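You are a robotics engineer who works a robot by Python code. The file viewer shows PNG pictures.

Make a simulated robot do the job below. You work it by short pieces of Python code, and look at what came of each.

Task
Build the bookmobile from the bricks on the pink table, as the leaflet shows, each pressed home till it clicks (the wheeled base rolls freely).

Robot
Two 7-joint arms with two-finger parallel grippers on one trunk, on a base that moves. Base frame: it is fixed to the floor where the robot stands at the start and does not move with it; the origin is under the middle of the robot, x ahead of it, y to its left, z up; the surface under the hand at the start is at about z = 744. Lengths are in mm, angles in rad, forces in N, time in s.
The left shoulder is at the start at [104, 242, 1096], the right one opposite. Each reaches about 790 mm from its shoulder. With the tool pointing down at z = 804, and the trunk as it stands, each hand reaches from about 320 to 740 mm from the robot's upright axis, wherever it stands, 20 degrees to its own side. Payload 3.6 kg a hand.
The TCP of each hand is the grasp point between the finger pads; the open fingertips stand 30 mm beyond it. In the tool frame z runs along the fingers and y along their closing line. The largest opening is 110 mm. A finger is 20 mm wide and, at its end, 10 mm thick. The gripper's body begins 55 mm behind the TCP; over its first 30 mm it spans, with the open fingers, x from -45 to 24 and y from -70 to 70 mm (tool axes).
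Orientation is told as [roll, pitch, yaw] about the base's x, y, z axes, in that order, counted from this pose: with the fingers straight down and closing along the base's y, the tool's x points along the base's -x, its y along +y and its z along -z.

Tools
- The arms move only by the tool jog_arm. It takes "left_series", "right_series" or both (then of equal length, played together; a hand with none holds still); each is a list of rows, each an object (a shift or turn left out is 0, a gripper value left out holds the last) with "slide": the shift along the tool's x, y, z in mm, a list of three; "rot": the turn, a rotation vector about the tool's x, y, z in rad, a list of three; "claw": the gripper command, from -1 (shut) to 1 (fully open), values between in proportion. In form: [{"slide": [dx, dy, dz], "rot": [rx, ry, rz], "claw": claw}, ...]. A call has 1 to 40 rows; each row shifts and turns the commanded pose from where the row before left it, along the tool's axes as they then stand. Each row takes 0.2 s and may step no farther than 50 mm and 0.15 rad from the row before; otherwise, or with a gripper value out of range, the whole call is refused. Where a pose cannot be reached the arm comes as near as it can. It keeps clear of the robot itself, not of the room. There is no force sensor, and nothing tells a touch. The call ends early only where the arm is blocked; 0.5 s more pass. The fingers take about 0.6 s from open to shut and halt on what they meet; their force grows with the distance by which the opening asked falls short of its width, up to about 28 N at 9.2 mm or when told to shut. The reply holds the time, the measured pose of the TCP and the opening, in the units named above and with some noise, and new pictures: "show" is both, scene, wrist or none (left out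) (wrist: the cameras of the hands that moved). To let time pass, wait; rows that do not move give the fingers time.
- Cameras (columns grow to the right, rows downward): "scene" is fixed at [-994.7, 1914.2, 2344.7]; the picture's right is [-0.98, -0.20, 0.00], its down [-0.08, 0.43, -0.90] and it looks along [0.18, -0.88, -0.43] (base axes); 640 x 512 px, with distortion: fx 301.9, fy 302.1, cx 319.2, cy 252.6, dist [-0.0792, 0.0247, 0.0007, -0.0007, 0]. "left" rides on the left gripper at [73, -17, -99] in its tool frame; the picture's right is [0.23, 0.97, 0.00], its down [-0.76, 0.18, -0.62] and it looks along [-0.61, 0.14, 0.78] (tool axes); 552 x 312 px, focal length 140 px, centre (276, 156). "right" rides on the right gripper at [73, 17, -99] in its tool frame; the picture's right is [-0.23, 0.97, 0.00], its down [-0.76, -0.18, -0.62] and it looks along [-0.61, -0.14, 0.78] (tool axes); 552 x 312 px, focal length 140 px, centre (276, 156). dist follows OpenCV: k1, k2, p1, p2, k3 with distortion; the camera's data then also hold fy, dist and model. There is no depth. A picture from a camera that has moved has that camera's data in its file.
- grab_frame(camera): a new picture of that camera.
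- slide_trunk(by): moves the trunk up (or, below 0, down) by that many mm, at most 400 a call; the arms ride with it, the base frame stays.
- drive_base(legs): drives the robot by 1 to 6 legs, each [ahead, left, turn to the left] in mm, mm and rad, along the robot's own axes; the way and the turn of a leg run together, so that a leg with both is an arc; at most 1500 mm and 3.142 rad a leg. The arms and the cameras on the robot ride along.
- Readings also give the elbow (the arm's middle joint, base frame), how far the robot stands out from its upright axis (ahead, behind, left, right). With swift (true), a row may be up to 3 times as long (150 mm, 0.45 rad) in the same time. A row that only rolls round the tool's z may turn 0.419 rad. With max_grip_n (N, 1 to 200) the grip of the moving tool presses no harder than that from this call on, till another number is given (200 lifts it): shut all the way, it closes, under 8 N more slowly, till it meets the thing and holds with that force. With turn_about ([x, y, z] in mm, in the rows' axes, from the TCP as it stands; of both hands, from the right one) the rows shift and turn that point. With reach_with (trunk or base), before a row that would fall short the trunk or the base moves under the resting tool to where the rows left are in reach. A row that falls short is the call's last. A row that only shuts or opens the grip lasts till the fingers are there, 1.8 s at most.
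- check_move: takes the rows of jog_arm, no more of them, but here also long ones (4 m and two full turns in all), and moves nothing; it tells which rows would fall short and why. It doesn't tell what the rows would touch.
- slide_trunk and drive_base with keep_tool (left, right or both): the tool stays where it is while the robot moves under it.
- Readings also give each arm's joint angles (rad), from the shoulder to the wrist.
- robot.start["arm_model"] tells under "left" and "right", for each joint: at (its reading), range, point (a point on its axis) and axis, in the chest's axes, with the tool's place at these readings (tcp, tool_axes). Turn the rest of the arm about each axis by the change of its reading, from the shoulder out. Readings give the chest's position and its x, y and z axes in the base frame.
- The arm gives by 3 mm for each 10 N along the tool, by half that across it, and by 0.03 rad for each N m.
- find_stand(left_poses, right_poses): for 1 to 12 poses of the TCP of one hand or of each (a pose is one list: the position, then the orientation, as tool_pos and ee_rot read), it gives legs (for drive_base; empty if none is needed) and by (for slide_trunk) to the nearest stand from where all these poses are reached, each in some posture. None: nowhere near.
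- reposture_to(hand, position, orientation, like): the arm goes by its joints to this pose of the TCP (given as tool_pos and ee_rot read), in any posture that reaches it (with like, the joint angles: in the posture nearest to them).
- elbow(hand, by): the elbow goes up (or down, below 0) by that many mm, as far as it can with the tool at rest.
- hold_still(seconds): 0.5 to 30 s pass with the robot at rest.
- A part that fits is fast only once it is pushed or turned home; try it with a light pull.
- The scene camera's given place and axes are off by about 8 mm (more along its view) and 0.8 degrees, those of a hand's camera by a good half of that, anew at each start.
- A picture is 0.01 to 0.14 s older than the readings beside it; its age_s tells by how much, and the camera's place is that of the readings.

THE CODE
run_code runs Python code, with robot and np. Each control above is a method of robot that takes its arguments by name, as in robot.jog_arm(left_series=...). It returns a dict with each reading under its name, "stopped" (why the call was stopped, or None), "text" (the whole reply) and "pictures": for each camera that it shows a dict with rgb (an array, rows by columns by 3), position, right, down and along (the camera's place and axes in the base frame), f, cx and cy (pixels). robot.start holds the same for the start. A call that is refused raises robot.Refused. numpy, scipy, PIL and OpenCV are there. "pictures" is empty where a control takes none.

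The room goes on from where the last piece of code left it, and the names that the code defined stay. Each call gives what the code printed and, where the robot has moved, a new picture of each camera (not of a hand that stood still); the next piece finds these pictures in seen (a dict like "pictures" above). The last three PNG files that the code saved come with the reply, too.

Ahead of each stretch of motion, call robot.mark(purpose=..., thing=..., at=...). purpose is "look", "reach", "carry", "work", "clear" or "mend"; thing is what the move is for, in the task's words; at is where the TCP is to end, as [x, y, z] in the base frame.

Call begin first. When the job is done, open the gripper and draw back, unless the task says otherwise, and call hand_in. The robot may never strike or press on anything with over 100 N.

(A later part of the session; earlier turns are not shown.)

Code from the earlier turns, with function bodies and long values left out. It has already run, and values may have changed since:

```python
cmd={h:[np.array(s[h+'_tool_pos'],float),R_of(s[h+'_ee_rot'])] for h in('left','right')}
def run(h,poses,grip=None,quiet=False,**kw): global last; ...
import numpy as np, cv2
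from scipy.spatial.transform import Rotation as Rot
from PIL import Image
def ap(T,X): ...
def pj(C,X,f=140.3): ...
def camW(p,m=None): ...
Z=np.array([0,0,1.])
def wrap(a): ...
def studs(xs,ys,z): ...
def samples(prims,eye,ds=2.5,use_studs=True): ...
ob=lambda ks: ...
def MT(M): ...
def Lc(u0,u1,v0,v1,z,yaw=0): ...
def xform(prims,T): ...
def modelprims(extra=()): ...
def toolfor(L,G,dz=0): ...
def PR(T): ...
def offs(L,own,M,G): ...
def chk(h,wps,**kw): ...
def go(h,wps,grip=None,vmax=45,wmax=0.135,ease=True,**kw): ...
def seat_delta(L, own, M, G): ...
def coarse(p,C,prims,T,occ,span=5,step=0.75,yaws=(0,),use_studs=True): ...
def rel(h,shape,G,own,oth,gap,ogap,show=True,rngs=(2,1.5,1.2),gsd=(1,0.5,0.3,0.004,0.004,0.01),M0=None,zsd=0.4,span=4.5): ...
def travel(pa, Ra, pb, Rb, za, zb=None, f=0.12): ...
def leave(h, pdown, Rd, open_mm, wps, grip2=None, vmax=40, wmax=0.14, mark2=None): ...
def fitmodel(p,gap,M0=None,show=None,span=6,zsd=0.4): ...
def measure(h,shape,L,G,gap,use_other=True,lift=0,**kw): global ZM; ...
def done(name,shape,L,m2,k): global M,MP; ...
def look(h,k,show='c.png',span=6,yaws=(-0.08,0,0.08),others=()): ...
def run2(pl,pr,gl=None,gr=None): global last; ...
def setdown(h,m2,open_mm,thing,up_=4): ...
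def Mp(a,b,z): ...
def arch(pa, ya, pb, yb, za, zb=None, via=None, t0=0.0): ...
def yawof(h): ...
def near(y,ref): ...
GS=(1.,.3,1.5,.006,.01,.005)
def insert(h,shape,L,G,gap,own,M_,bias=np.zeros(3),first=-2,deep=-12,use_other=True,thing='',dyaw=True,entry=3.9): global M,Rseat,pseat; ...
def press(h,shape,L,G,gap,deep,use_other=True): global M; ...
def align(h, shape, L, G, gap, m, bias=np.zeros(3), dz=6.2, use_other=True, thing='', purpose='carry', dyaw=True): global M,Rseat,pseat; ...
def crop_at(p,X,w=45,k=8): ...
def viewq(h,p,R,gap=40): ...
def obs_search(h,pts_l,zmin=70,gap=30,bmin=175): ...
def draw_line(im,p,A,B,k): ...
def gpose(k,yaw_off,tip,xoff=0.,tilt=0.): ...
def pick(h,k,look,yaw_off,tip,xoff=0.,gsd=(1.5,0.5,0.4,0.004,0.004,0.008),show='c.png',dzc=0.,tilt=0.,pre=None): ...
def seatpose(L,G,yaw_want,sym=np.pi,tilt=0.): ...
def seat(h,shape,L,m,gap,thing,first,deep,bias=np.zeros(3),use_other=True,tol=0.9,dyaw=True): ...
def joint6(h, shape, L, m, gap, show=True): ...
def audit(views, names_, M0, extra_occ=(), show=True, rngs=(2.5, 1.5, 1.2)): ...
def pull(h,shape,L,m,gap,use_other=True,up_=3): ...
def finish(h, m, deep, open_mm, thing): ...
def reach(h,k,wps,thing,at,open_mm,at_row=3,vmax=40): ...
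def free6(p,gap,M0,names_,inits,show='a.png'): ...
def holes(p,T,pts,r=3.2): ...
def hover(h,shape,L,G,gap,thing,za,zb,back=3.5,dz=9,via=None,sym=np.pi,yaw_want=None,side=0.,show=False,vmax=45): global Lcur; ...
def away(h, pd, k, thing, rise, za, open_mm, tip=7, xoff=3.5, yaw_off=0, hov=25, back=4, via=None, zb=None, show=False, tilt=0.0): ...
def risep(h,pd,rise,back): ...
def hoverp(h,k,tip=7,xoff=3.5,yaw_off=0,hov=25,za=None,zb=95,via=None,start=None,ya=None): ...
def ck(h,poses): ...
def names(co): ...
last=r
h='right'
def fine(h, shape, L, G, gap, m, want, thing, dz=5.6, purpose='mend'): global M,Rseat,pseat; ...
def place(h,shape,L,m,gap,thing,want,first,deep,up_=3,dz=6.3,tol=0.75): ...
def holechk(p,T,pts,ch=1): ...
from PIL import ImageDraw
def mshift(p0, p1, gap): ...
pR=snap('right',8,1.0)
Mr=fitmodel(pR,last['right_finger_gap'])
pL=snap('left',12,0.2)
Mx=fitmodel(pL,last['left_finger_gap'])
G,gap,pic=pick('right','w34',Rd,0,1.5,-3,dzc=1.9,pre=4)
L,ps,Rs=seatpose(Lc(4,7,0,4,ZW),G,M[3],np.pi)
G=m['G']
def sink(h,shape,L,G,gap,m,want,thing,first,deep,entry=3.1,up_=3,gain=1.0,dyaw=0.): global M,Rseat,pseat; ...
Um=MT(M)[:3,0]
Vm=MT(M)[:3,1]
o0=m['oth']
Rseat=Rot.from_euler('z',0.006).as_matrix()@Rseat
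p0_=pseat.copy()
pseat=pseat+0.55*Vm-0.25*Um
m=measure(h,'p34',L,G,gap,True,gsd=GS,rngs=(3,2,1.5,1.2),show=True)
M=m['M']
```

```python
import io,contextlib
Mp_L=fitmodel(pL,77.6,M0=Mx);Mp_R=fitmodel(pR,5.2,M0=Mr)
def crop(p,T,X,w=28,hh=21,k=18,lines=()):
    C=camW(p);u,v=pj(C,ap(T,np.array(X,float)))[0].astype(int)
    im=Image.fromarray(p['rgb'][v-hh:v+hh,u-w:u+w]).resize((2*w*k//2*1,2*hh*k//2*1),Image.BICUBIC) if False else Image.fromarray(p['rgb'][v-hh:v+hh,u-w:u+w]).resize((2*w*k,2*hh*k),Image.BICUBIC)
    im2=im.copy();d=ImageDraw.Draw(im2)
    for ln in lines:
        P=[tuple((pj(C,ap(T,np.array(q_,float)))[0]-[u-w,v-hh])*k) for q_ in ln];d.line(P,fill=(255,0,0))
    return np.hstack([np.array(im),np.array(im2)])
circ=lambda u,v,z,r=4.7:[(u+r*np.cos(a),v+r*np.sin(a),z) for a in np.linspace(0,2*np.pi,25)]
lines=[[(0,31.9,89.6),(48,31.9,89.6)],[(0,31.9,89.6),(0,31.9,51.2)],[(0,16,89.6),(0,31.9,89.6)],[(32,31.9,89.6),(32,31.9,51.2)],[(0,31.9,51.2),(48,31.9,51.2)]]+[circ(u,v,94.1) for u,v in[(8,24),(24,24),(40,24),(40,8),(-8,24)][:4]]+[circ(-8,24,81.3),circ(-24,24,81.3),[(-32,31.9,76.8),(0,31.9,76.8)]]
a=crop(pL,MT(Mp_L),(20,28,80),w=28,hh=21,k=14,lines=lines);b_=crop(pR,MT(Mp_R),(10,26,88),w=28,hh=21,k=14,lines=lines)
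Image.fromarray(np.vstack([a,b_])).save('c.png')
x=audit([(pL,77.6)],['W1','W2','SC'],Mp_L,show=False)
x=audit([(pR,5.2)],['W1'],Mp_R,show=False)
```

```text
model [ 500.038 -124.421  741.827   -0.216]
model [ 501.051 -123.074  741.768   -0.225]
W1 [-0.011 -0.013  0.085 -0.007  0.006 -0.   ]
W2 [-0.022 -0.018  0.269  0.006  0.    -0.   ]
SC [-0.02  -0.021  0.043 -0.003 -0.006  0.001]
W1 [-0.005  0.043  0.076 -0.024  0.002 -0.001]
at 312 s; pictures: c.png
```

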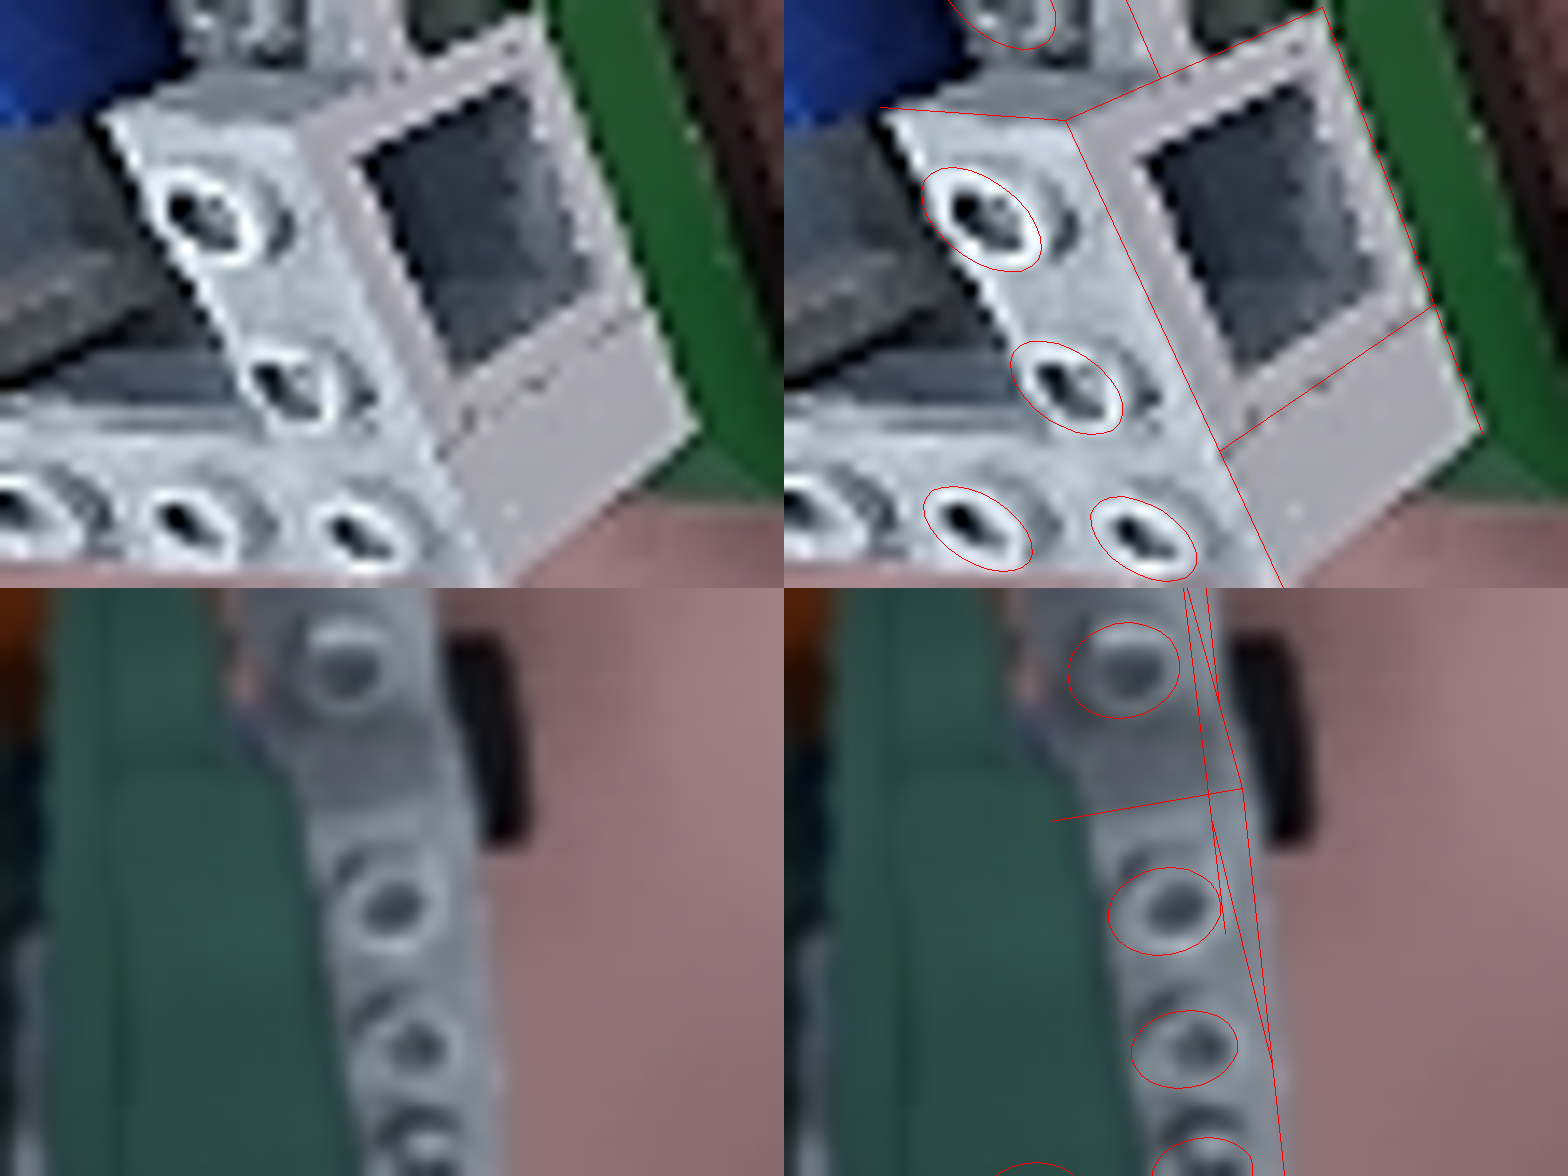

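```python
robot.mark(purpose='mend',thing='white 3x4 plate',at=(pseat+5.6*Z).tolist())
run(h,[(pseat+4*Z,Rseat),(pseat+5.6*Z,Rseat)],quiet=True)
m=measure(h,'p34',L,G,gap,True,gsd=(.3,.2,.3,.004,.004,.004));M=m['M']
```

```text
cam-derived tool [ 528.52 -128.4   868.78] [ 0.0002  0.0044 -0.2199] vs cmd [ 2.48  0.47 -0.15] [ 0.0011  0.0042 -0.0015]
dG [-0.033  0.008  0.044 -0.    -0.001  0.   ] dM [ 1.169 -0.149  0.966 -0.003] other [ 2.618  1.355  1.471 -0.001 -0.    -0.005]
brick vs seat: xyz [0.43 0.06 4.76] rot [-0.0023  0.0013  0.003 ]
at 312 s; pictures: scene, a.png, b.png
```

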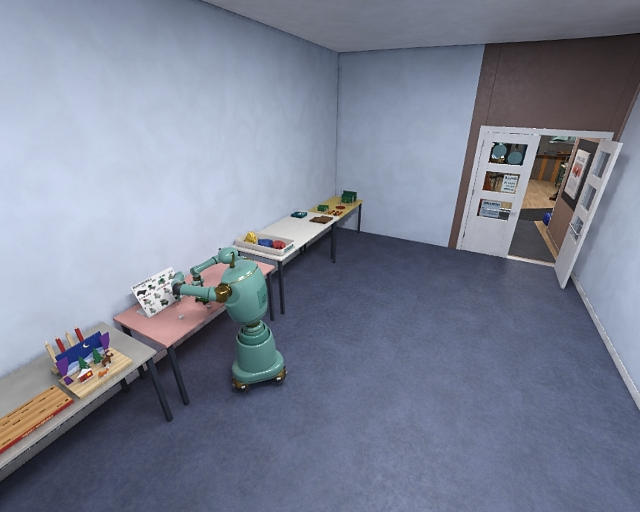

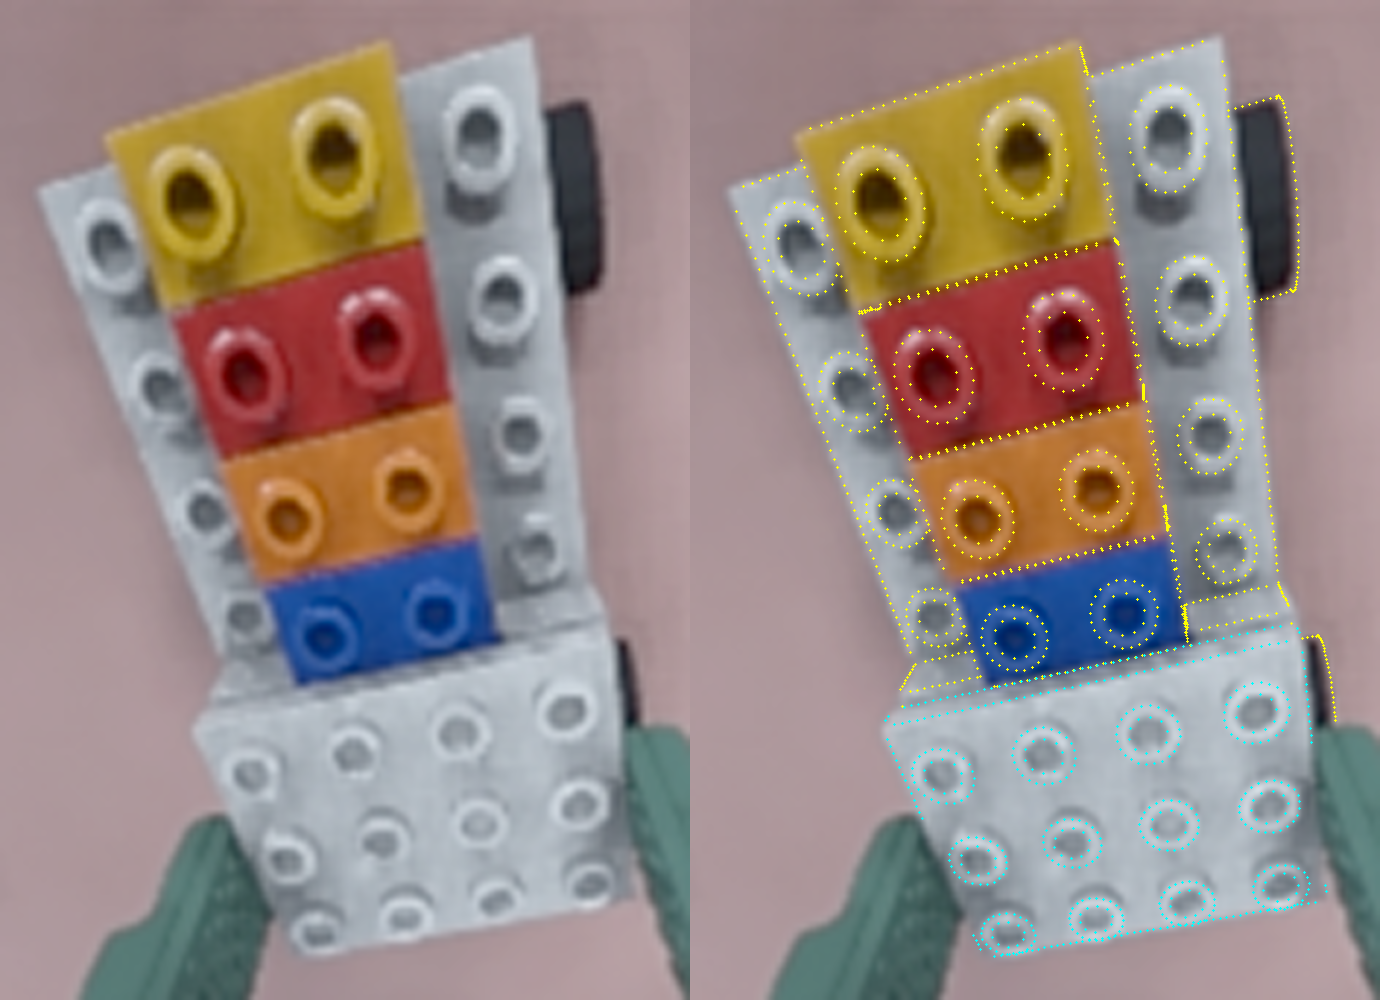

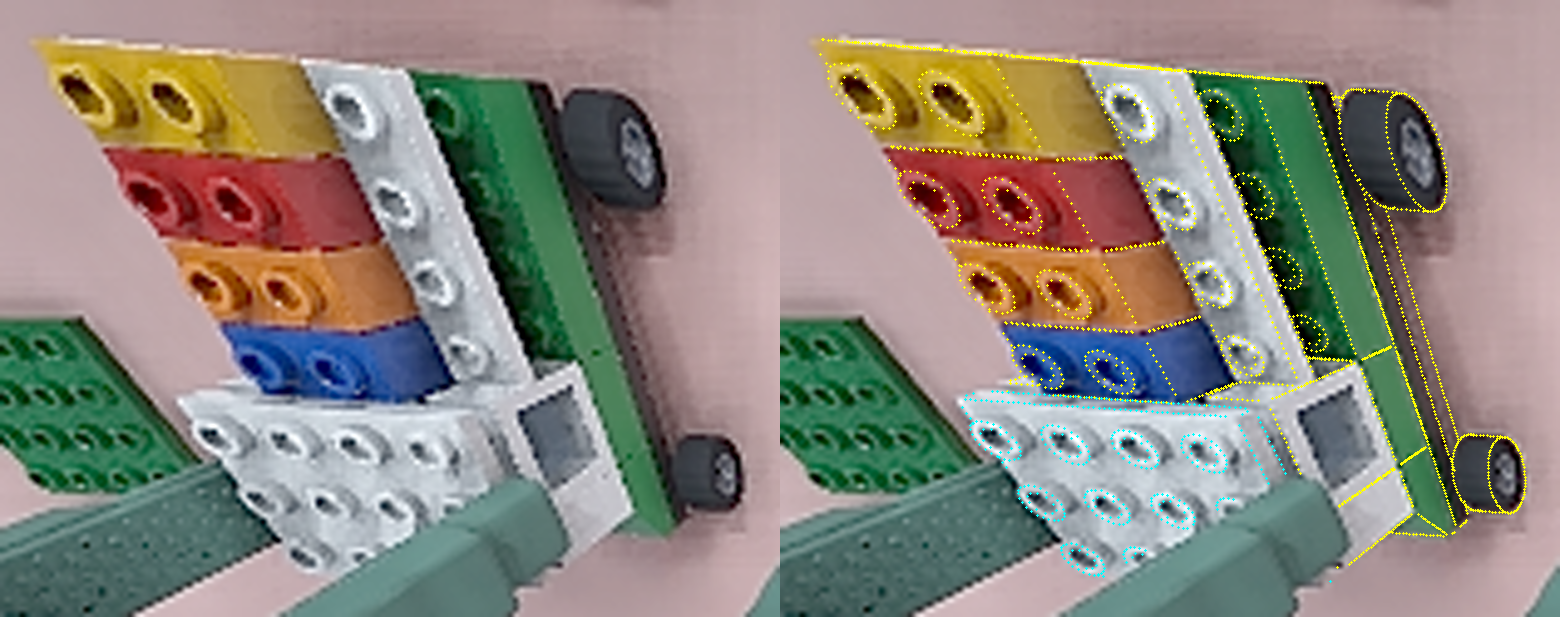

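```python
Um=MT(M)[:3,0];Vm=MT(M)[:3,1];o0=m['oth']
d,dy=seat_delta(L,m['own'],m['M'],m['G']);pseat=cmd[h][0]+d+0.48*Vm-0.1*Um
robot.mark(purpose='work',thing='white 3x4 plate',at=pseat.tolist())
run(h,[(pseat+z*Z,Rseat) for z in (5.4,5.3,3.5,1.5,-1)],quiet=True)
m=measure(h,'p34',L,G,gap,True,gsd=GS,rngs=(3,2,1.5,1.2),show=True);m['G0']=G;M=m['M'];print('force',m['force'])
mshift(o0,m['oth'],last['left_finger_gap'])
```

```text
cam-derived tool [ 527.53 -127.96  867.82] [ 0.0081  0.0006 -0.2175] vs cmd [1.91 0.4  4.66] [ 0.008  -0.0012  0.0009]
dG [ 0.042  0.008 -0.125  0.002 -0.     0.001] dM [-0.373  0.056  0.594  0.003] other [ 0.722  2.058 -0.181  0.     0.001 -0.003]
brick vs seat: xyz [-0.21  0.45  4.33] rot [ 0.0039 -0.0022  0.0014]
force 15.518222787672661
model moved [0.81 0.2 ] 0.0014
at 314 s; pictures: scene, a.png, b.png
```

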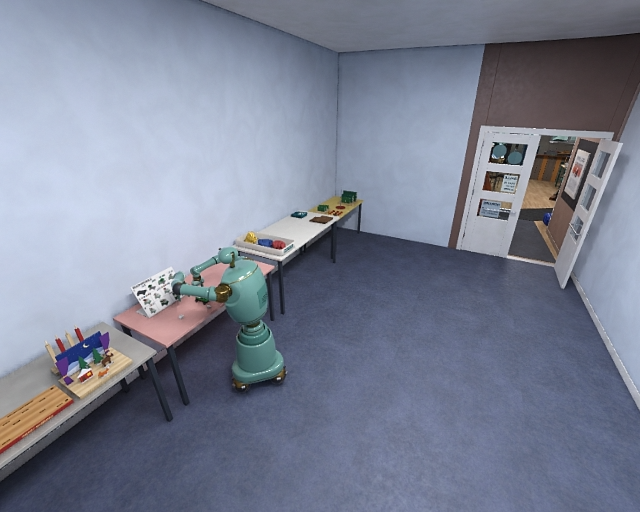

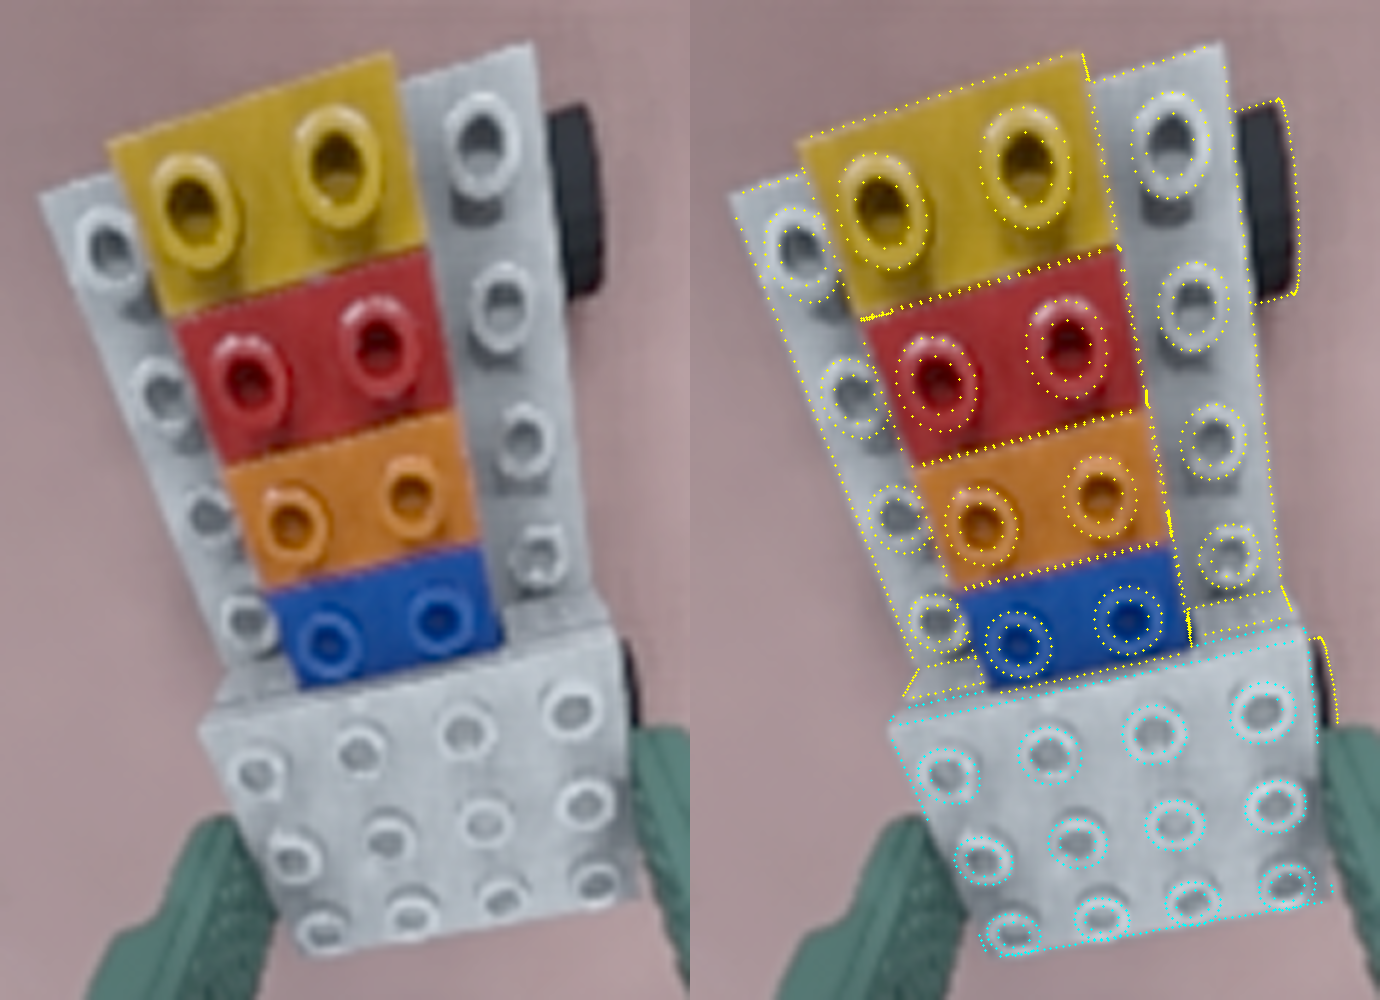

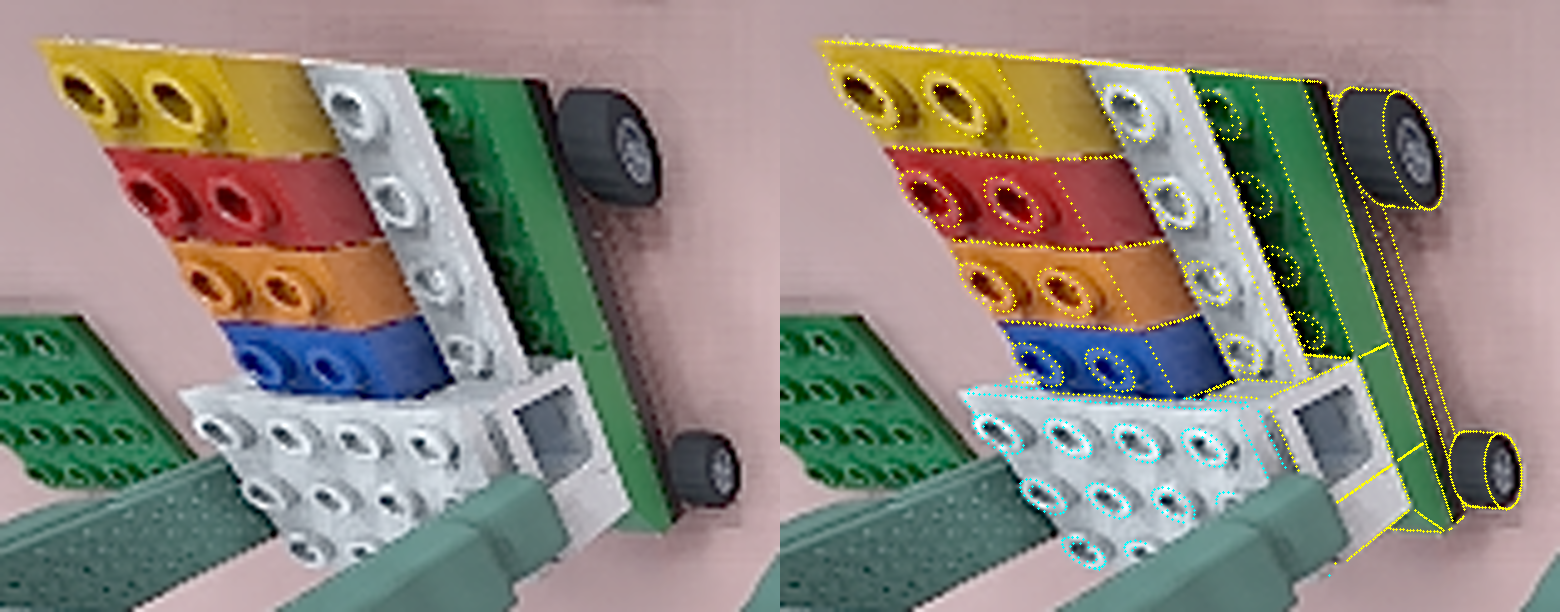

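```python
o0=m['oth']
m=press(h,'p34',L,G,gap,-7)
mshift(o0,m['oth'],last['left_finger_gap'])
```

```text
cam-derived tool [ 526.38 -128.65  867.29] [ 0.0101 -0.0008 -0.2183] vs cmd [ 0.77 -0.29 10.13] [ 0.0097 -0.003   0.0002]
dG [ 0.029 -0.001 -0.146  0.002  0.     0.   ] dM [-1.087 -0.561  0.276 -0.   ] other [-0.294  1.656 -0.564  0.001  0.004 -0.005]
brick vs seat: xyz [-0.19  0.38  4.14] rot [ 0.0061 -0.0032  0.0018]
force 33.8
model moved [1.07 0.35] 0.0013
at 315 s; pictures: scene, a.png, b.png
```

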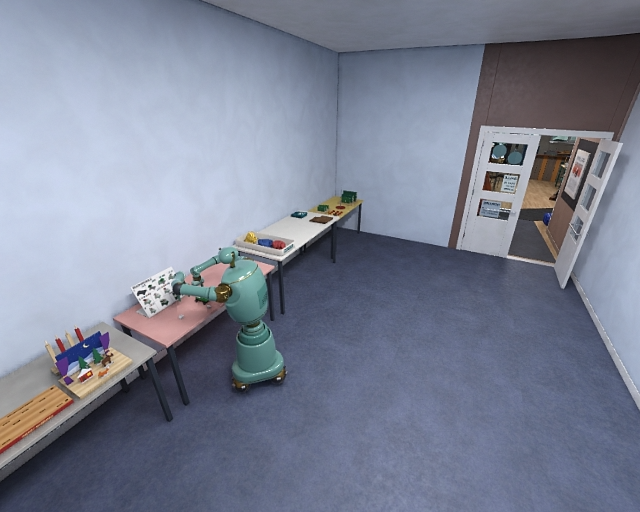

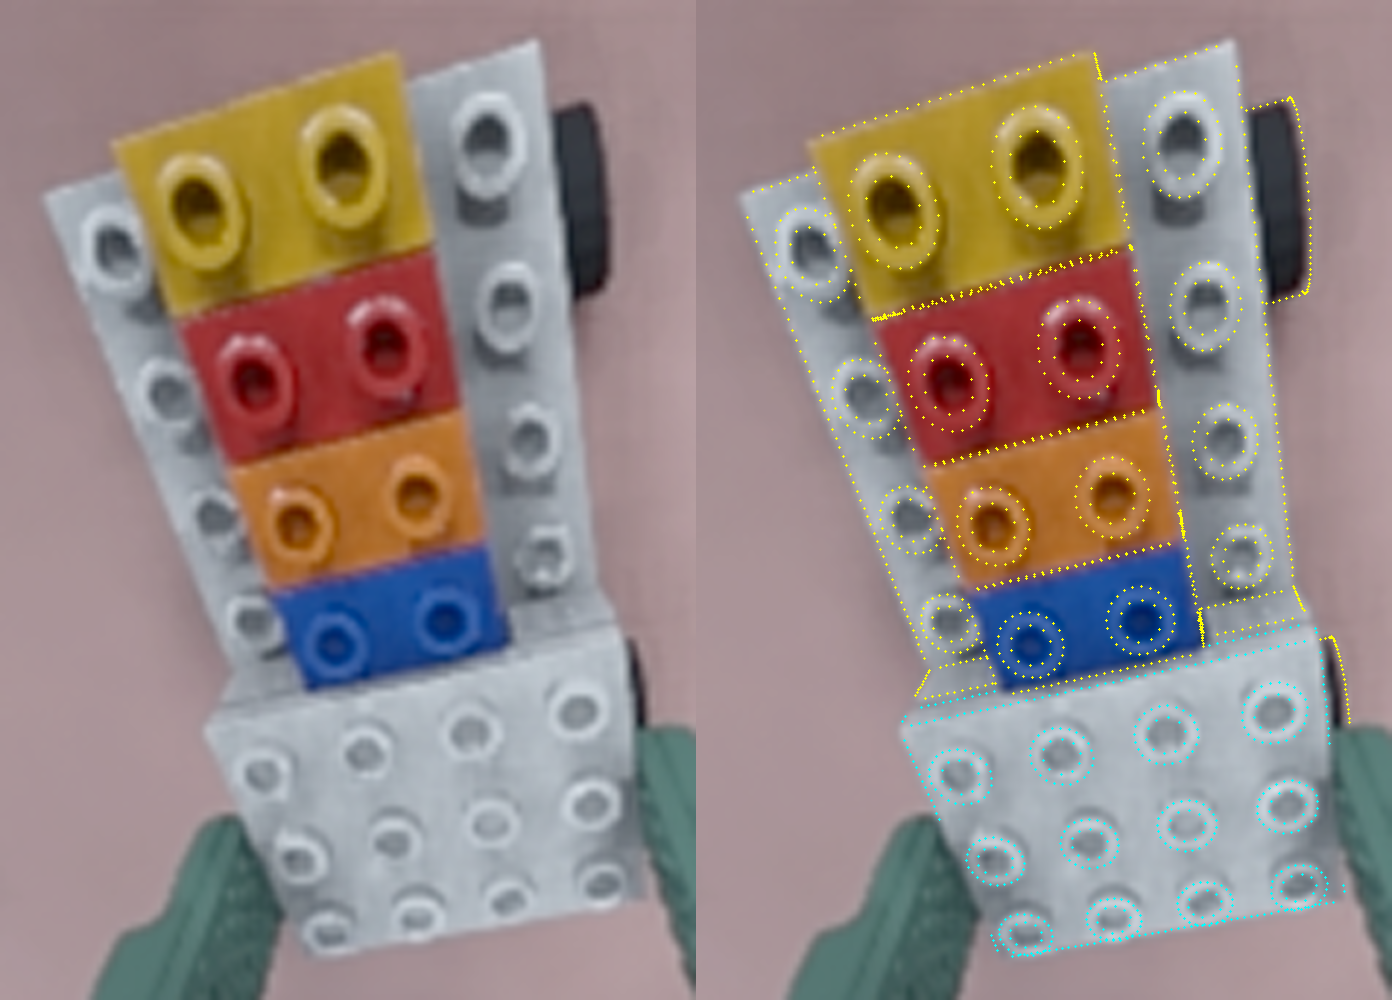

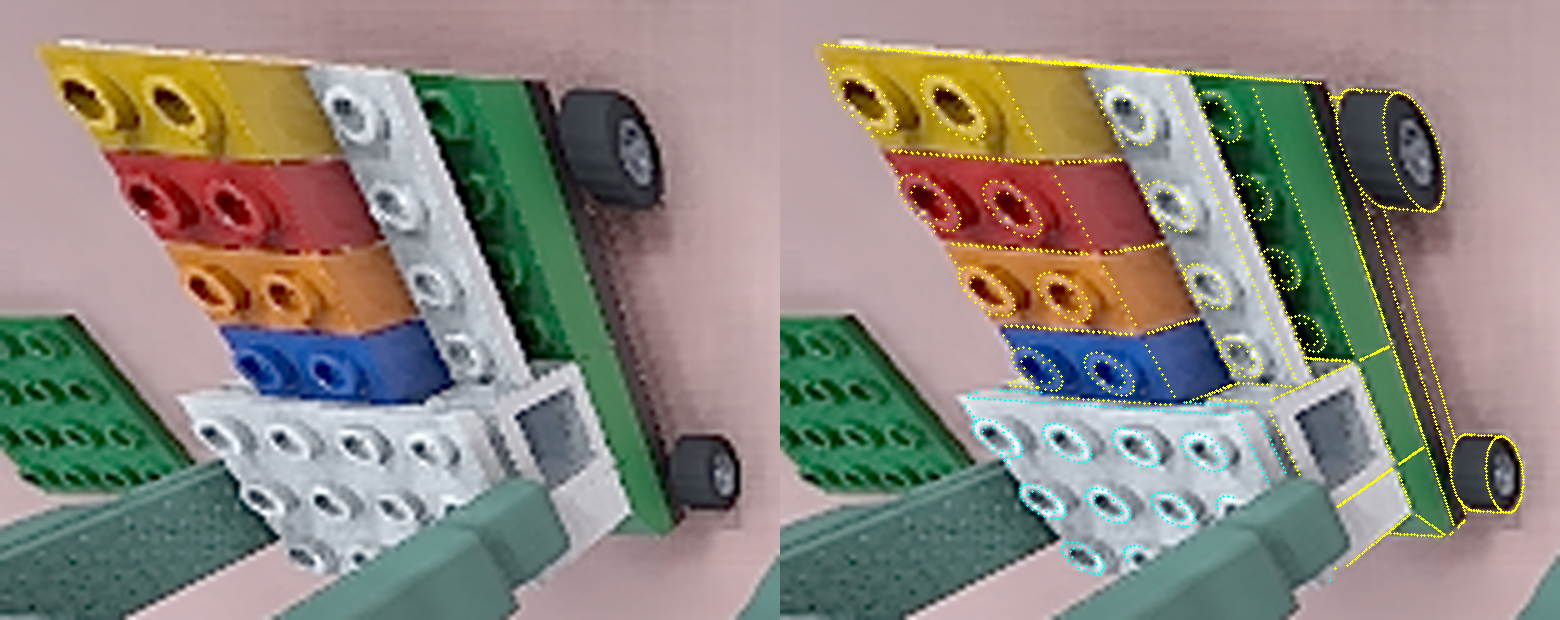

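```python
Um=MT(M)[:3,0];Vm=MT(M)[:3,1]
Rlev=Rseat.copy();Rtil=Rot.from_rotvec(-0.009*Um).as_matrix()@Rlev;pmid=pseat.copy()
ps1=pmid+(0.7+0.28)*Vm+0.1*Um
robot.mark(purpose='mend',thing='white 3x4 plate',at=(ps1+4*Z).tolist())
run(h,[(pmid-2*Z,Rlev),(pmid+3*Z,Rlev),(pmid+6.2*Z,Rlev),(ps1+6.2*Z,Rtil),(ps1+5.6*Z,Rtil),(ps1+3.8*Z,Rtil),(ps1+2.0*Z,Rtil)],quiet=True)
m=measure(h,'p34',L,G,gap,True,gsd=GS,rngs=(3,2,1.5,1.2),show=True);m['G0']=G;M=m['M'];print('force',m['force'])
```

```text
cam-derived tool [ 526.68 -128.38  866.48] [-0.0061 -0.0011 -0.2177] vs cmd [ 0.75 -0.95  0.31] [ 0.0026 -0.0017  0.0008]
dG [ 0.175  0.03  -0.321  0.001  0.001  0.001] dM [ 0.303  0.083 -0.031 -0.002] other [-0.661  0.729 -0.472 -0.002  0.001 -0.006]
brick vs seat: xyz [-0.38  0.13  3.81] rot [-0.0095 -0.0024  0.0038]
force 1.0487931329600997
at 316 s; pictures: scene, a.png, b.png
```

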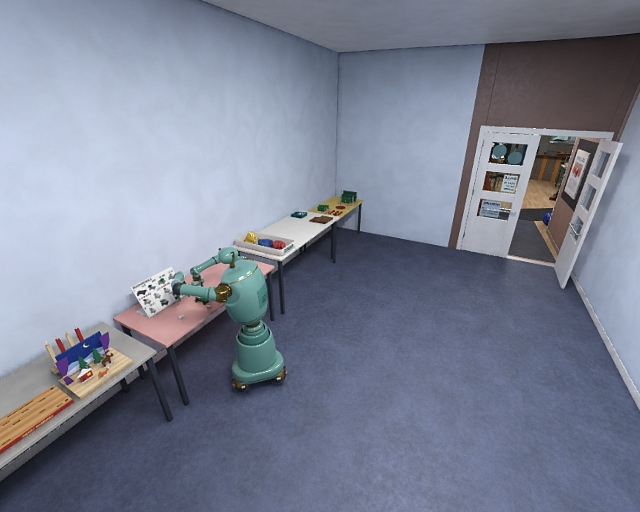

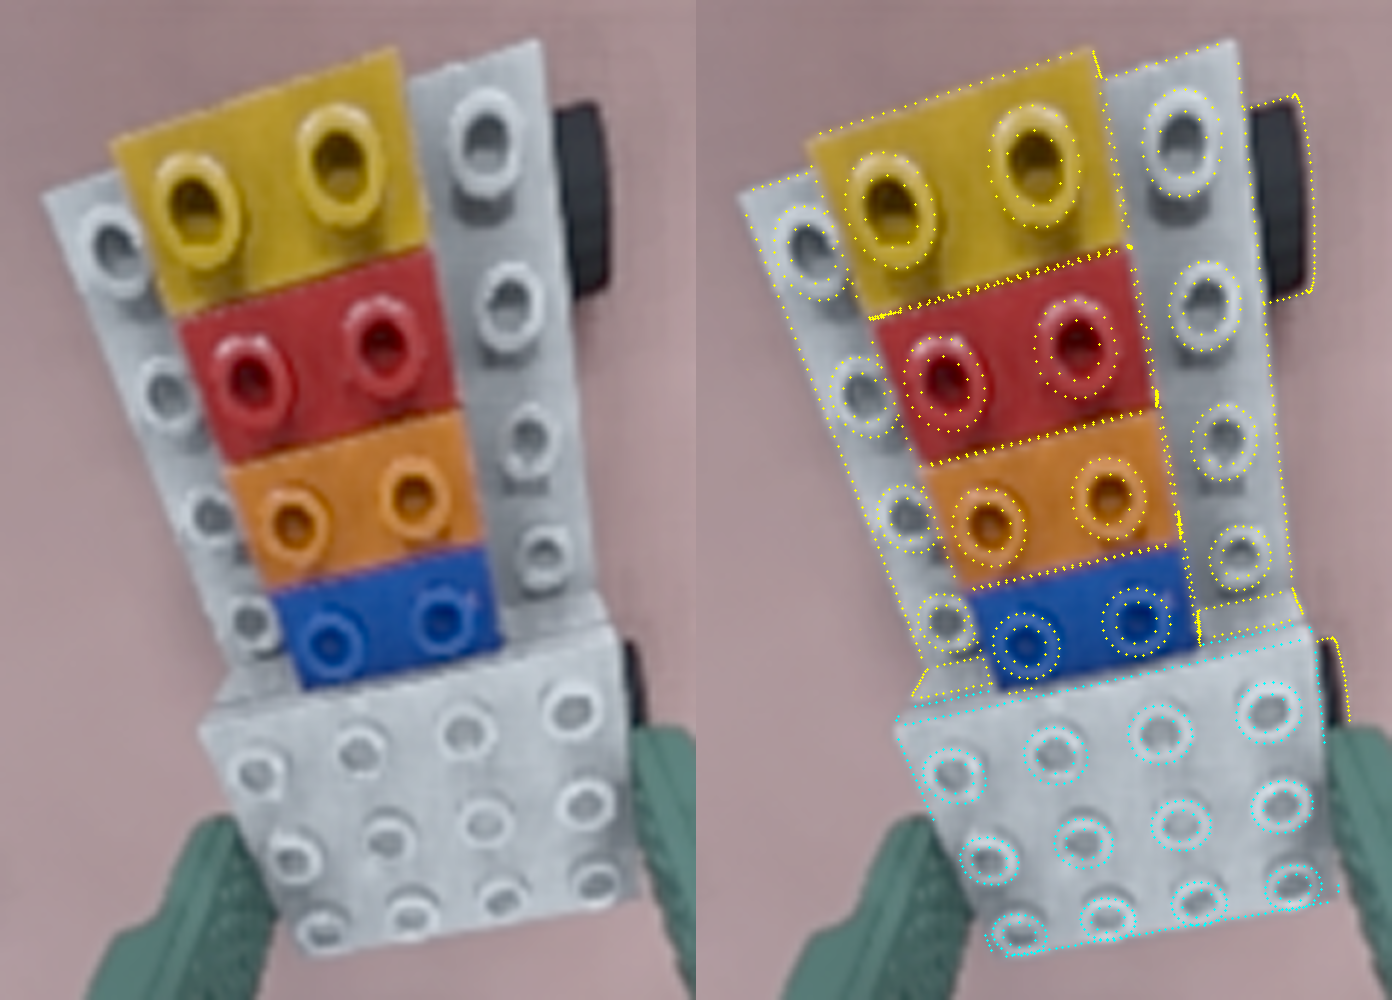

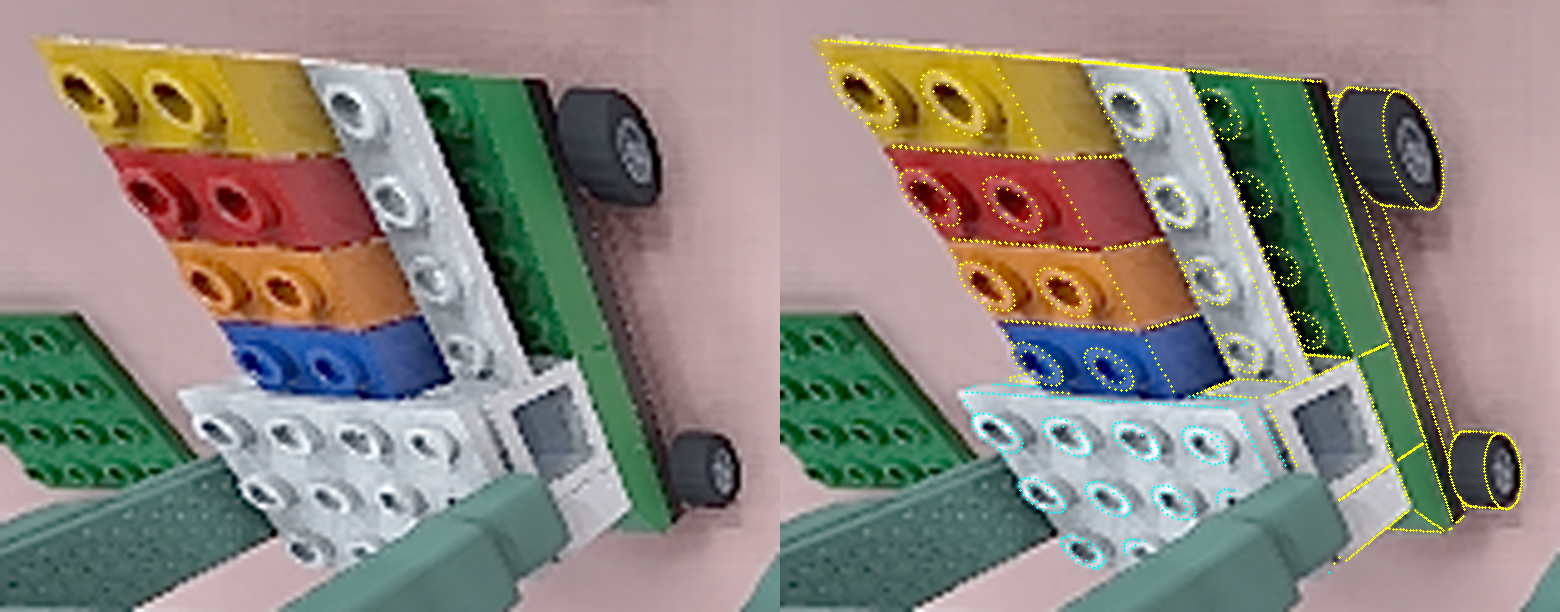

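```python
pseat=pmid-0.2*Vm+0.1*Um+0.5*Z;Rseat=Rot.from_rotvec(-0.002*Um).as_matrix()@Rlev
Rh=Rot.from_rotvec(-0.006*Um).as_matrix()@Rlev
robot.mark(purpose='work',thing='white 3x4 plate',at=pseat.tolist())
run(h,[(0.5*(pseat+ps1)+0.5*Z,Rh),(pseat-1*Z,Rseat),(pseat-2.5*Z,Rseat)],quiet=True)
m=measure(h,'p34',L,G,gap,True,gsd=GS,rngs=(3,2,1.5,1.2),show=True);m['G0']=G;M=m['M'];print('force',m['force'])
if m['v'][2]<3.4:
    m=press(h,'p34',L,G,gap,-12.5)
```

```text
cam-derived tool [ 527.23 -128.11  866.9 ] [ 0.0036  0.0005 -0.2177] vs cmd [1.56 0.47 4.73] [ 0.0055 -0.0007  0.0008]
dG [ 0.123  0.033 -0.193  0.003 -0.001  0.   ] dM [ 0.56   0.506  0.507 -0.   ] other [ 1.904  1.504  0.235 -0.001  0.001 -0.003]
brick vs seat: xyz [-0.31  0.19  3.57] rot [-0.0015 -0.0033  0.0041]
force 15.781353689897818
at 317 s; pictures: scene, a.png, b.png
```

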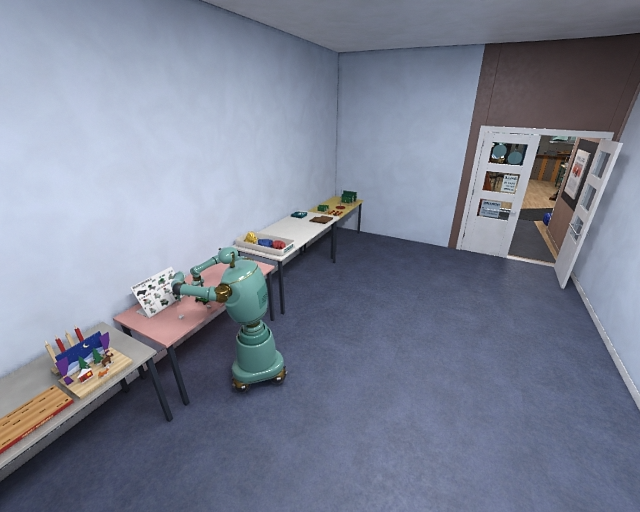

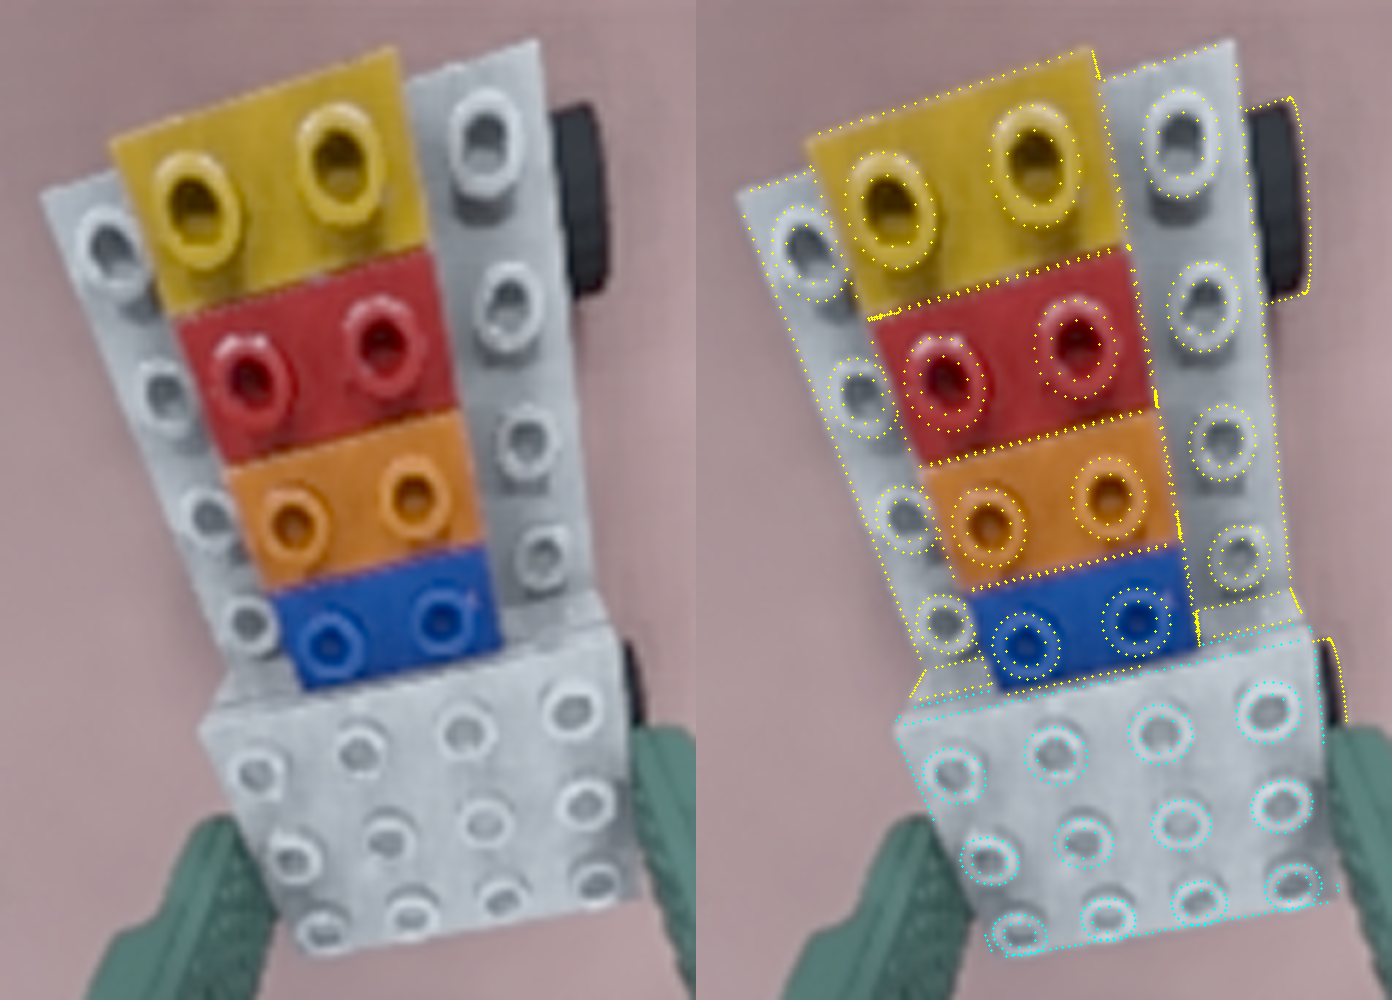

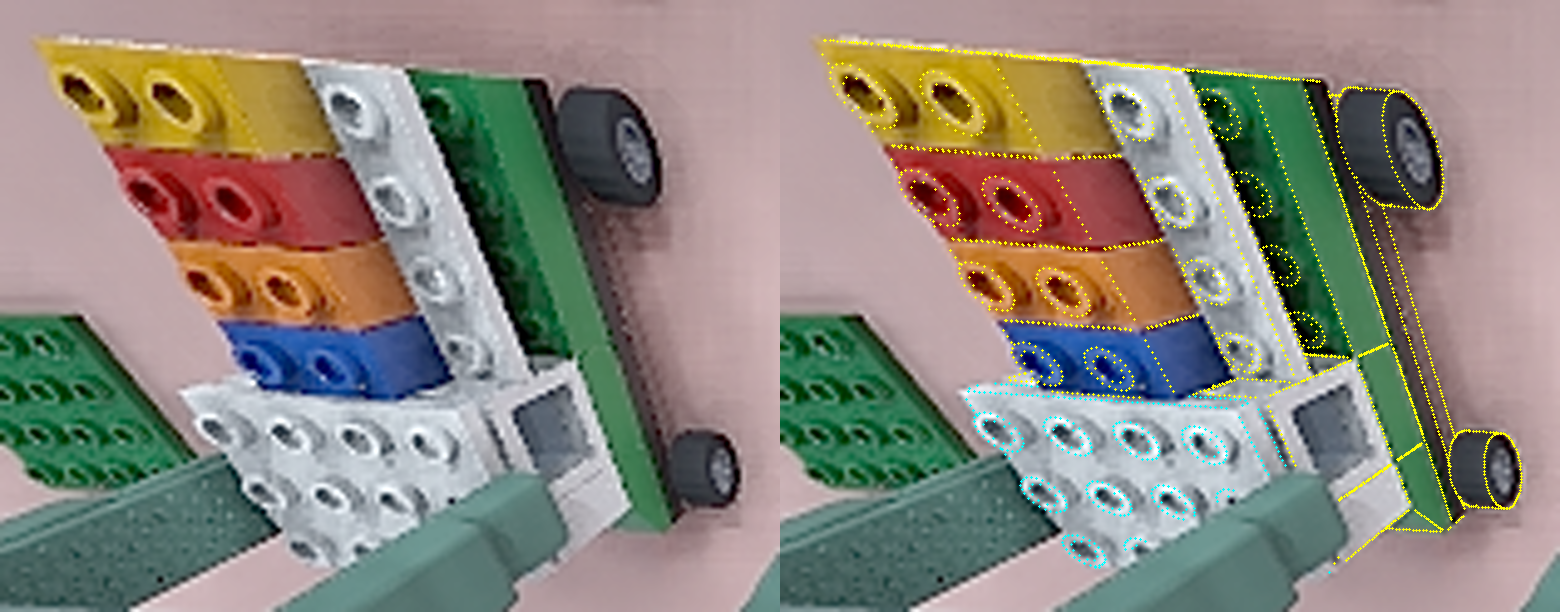

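```python
m=press(h,'p34',L,G,gap,-11.5)
```

```text
cam-derived tool [ 526.6  -127.78  863.9 ] [ 0.0035 -0.0009 -0.2198] vs cmd [ 0.93  0.79 10.74] [ 0.0052 -0.002  -0.0013]
dG [ 0.139  0.03  -0.155  0.002 -0.001  0.001] dM [-0.635  0.395  0.641 -0.   ] other [ 0.006  2.397  0.153  0.     0.003 -0.007]
brick vs seat: xyz [-0.28  0.14  0.39] rot [-0.0006 -0.0041  0.0022]
force 35.8
at 318 s; pictures: scene, right, a.png, b.png
```

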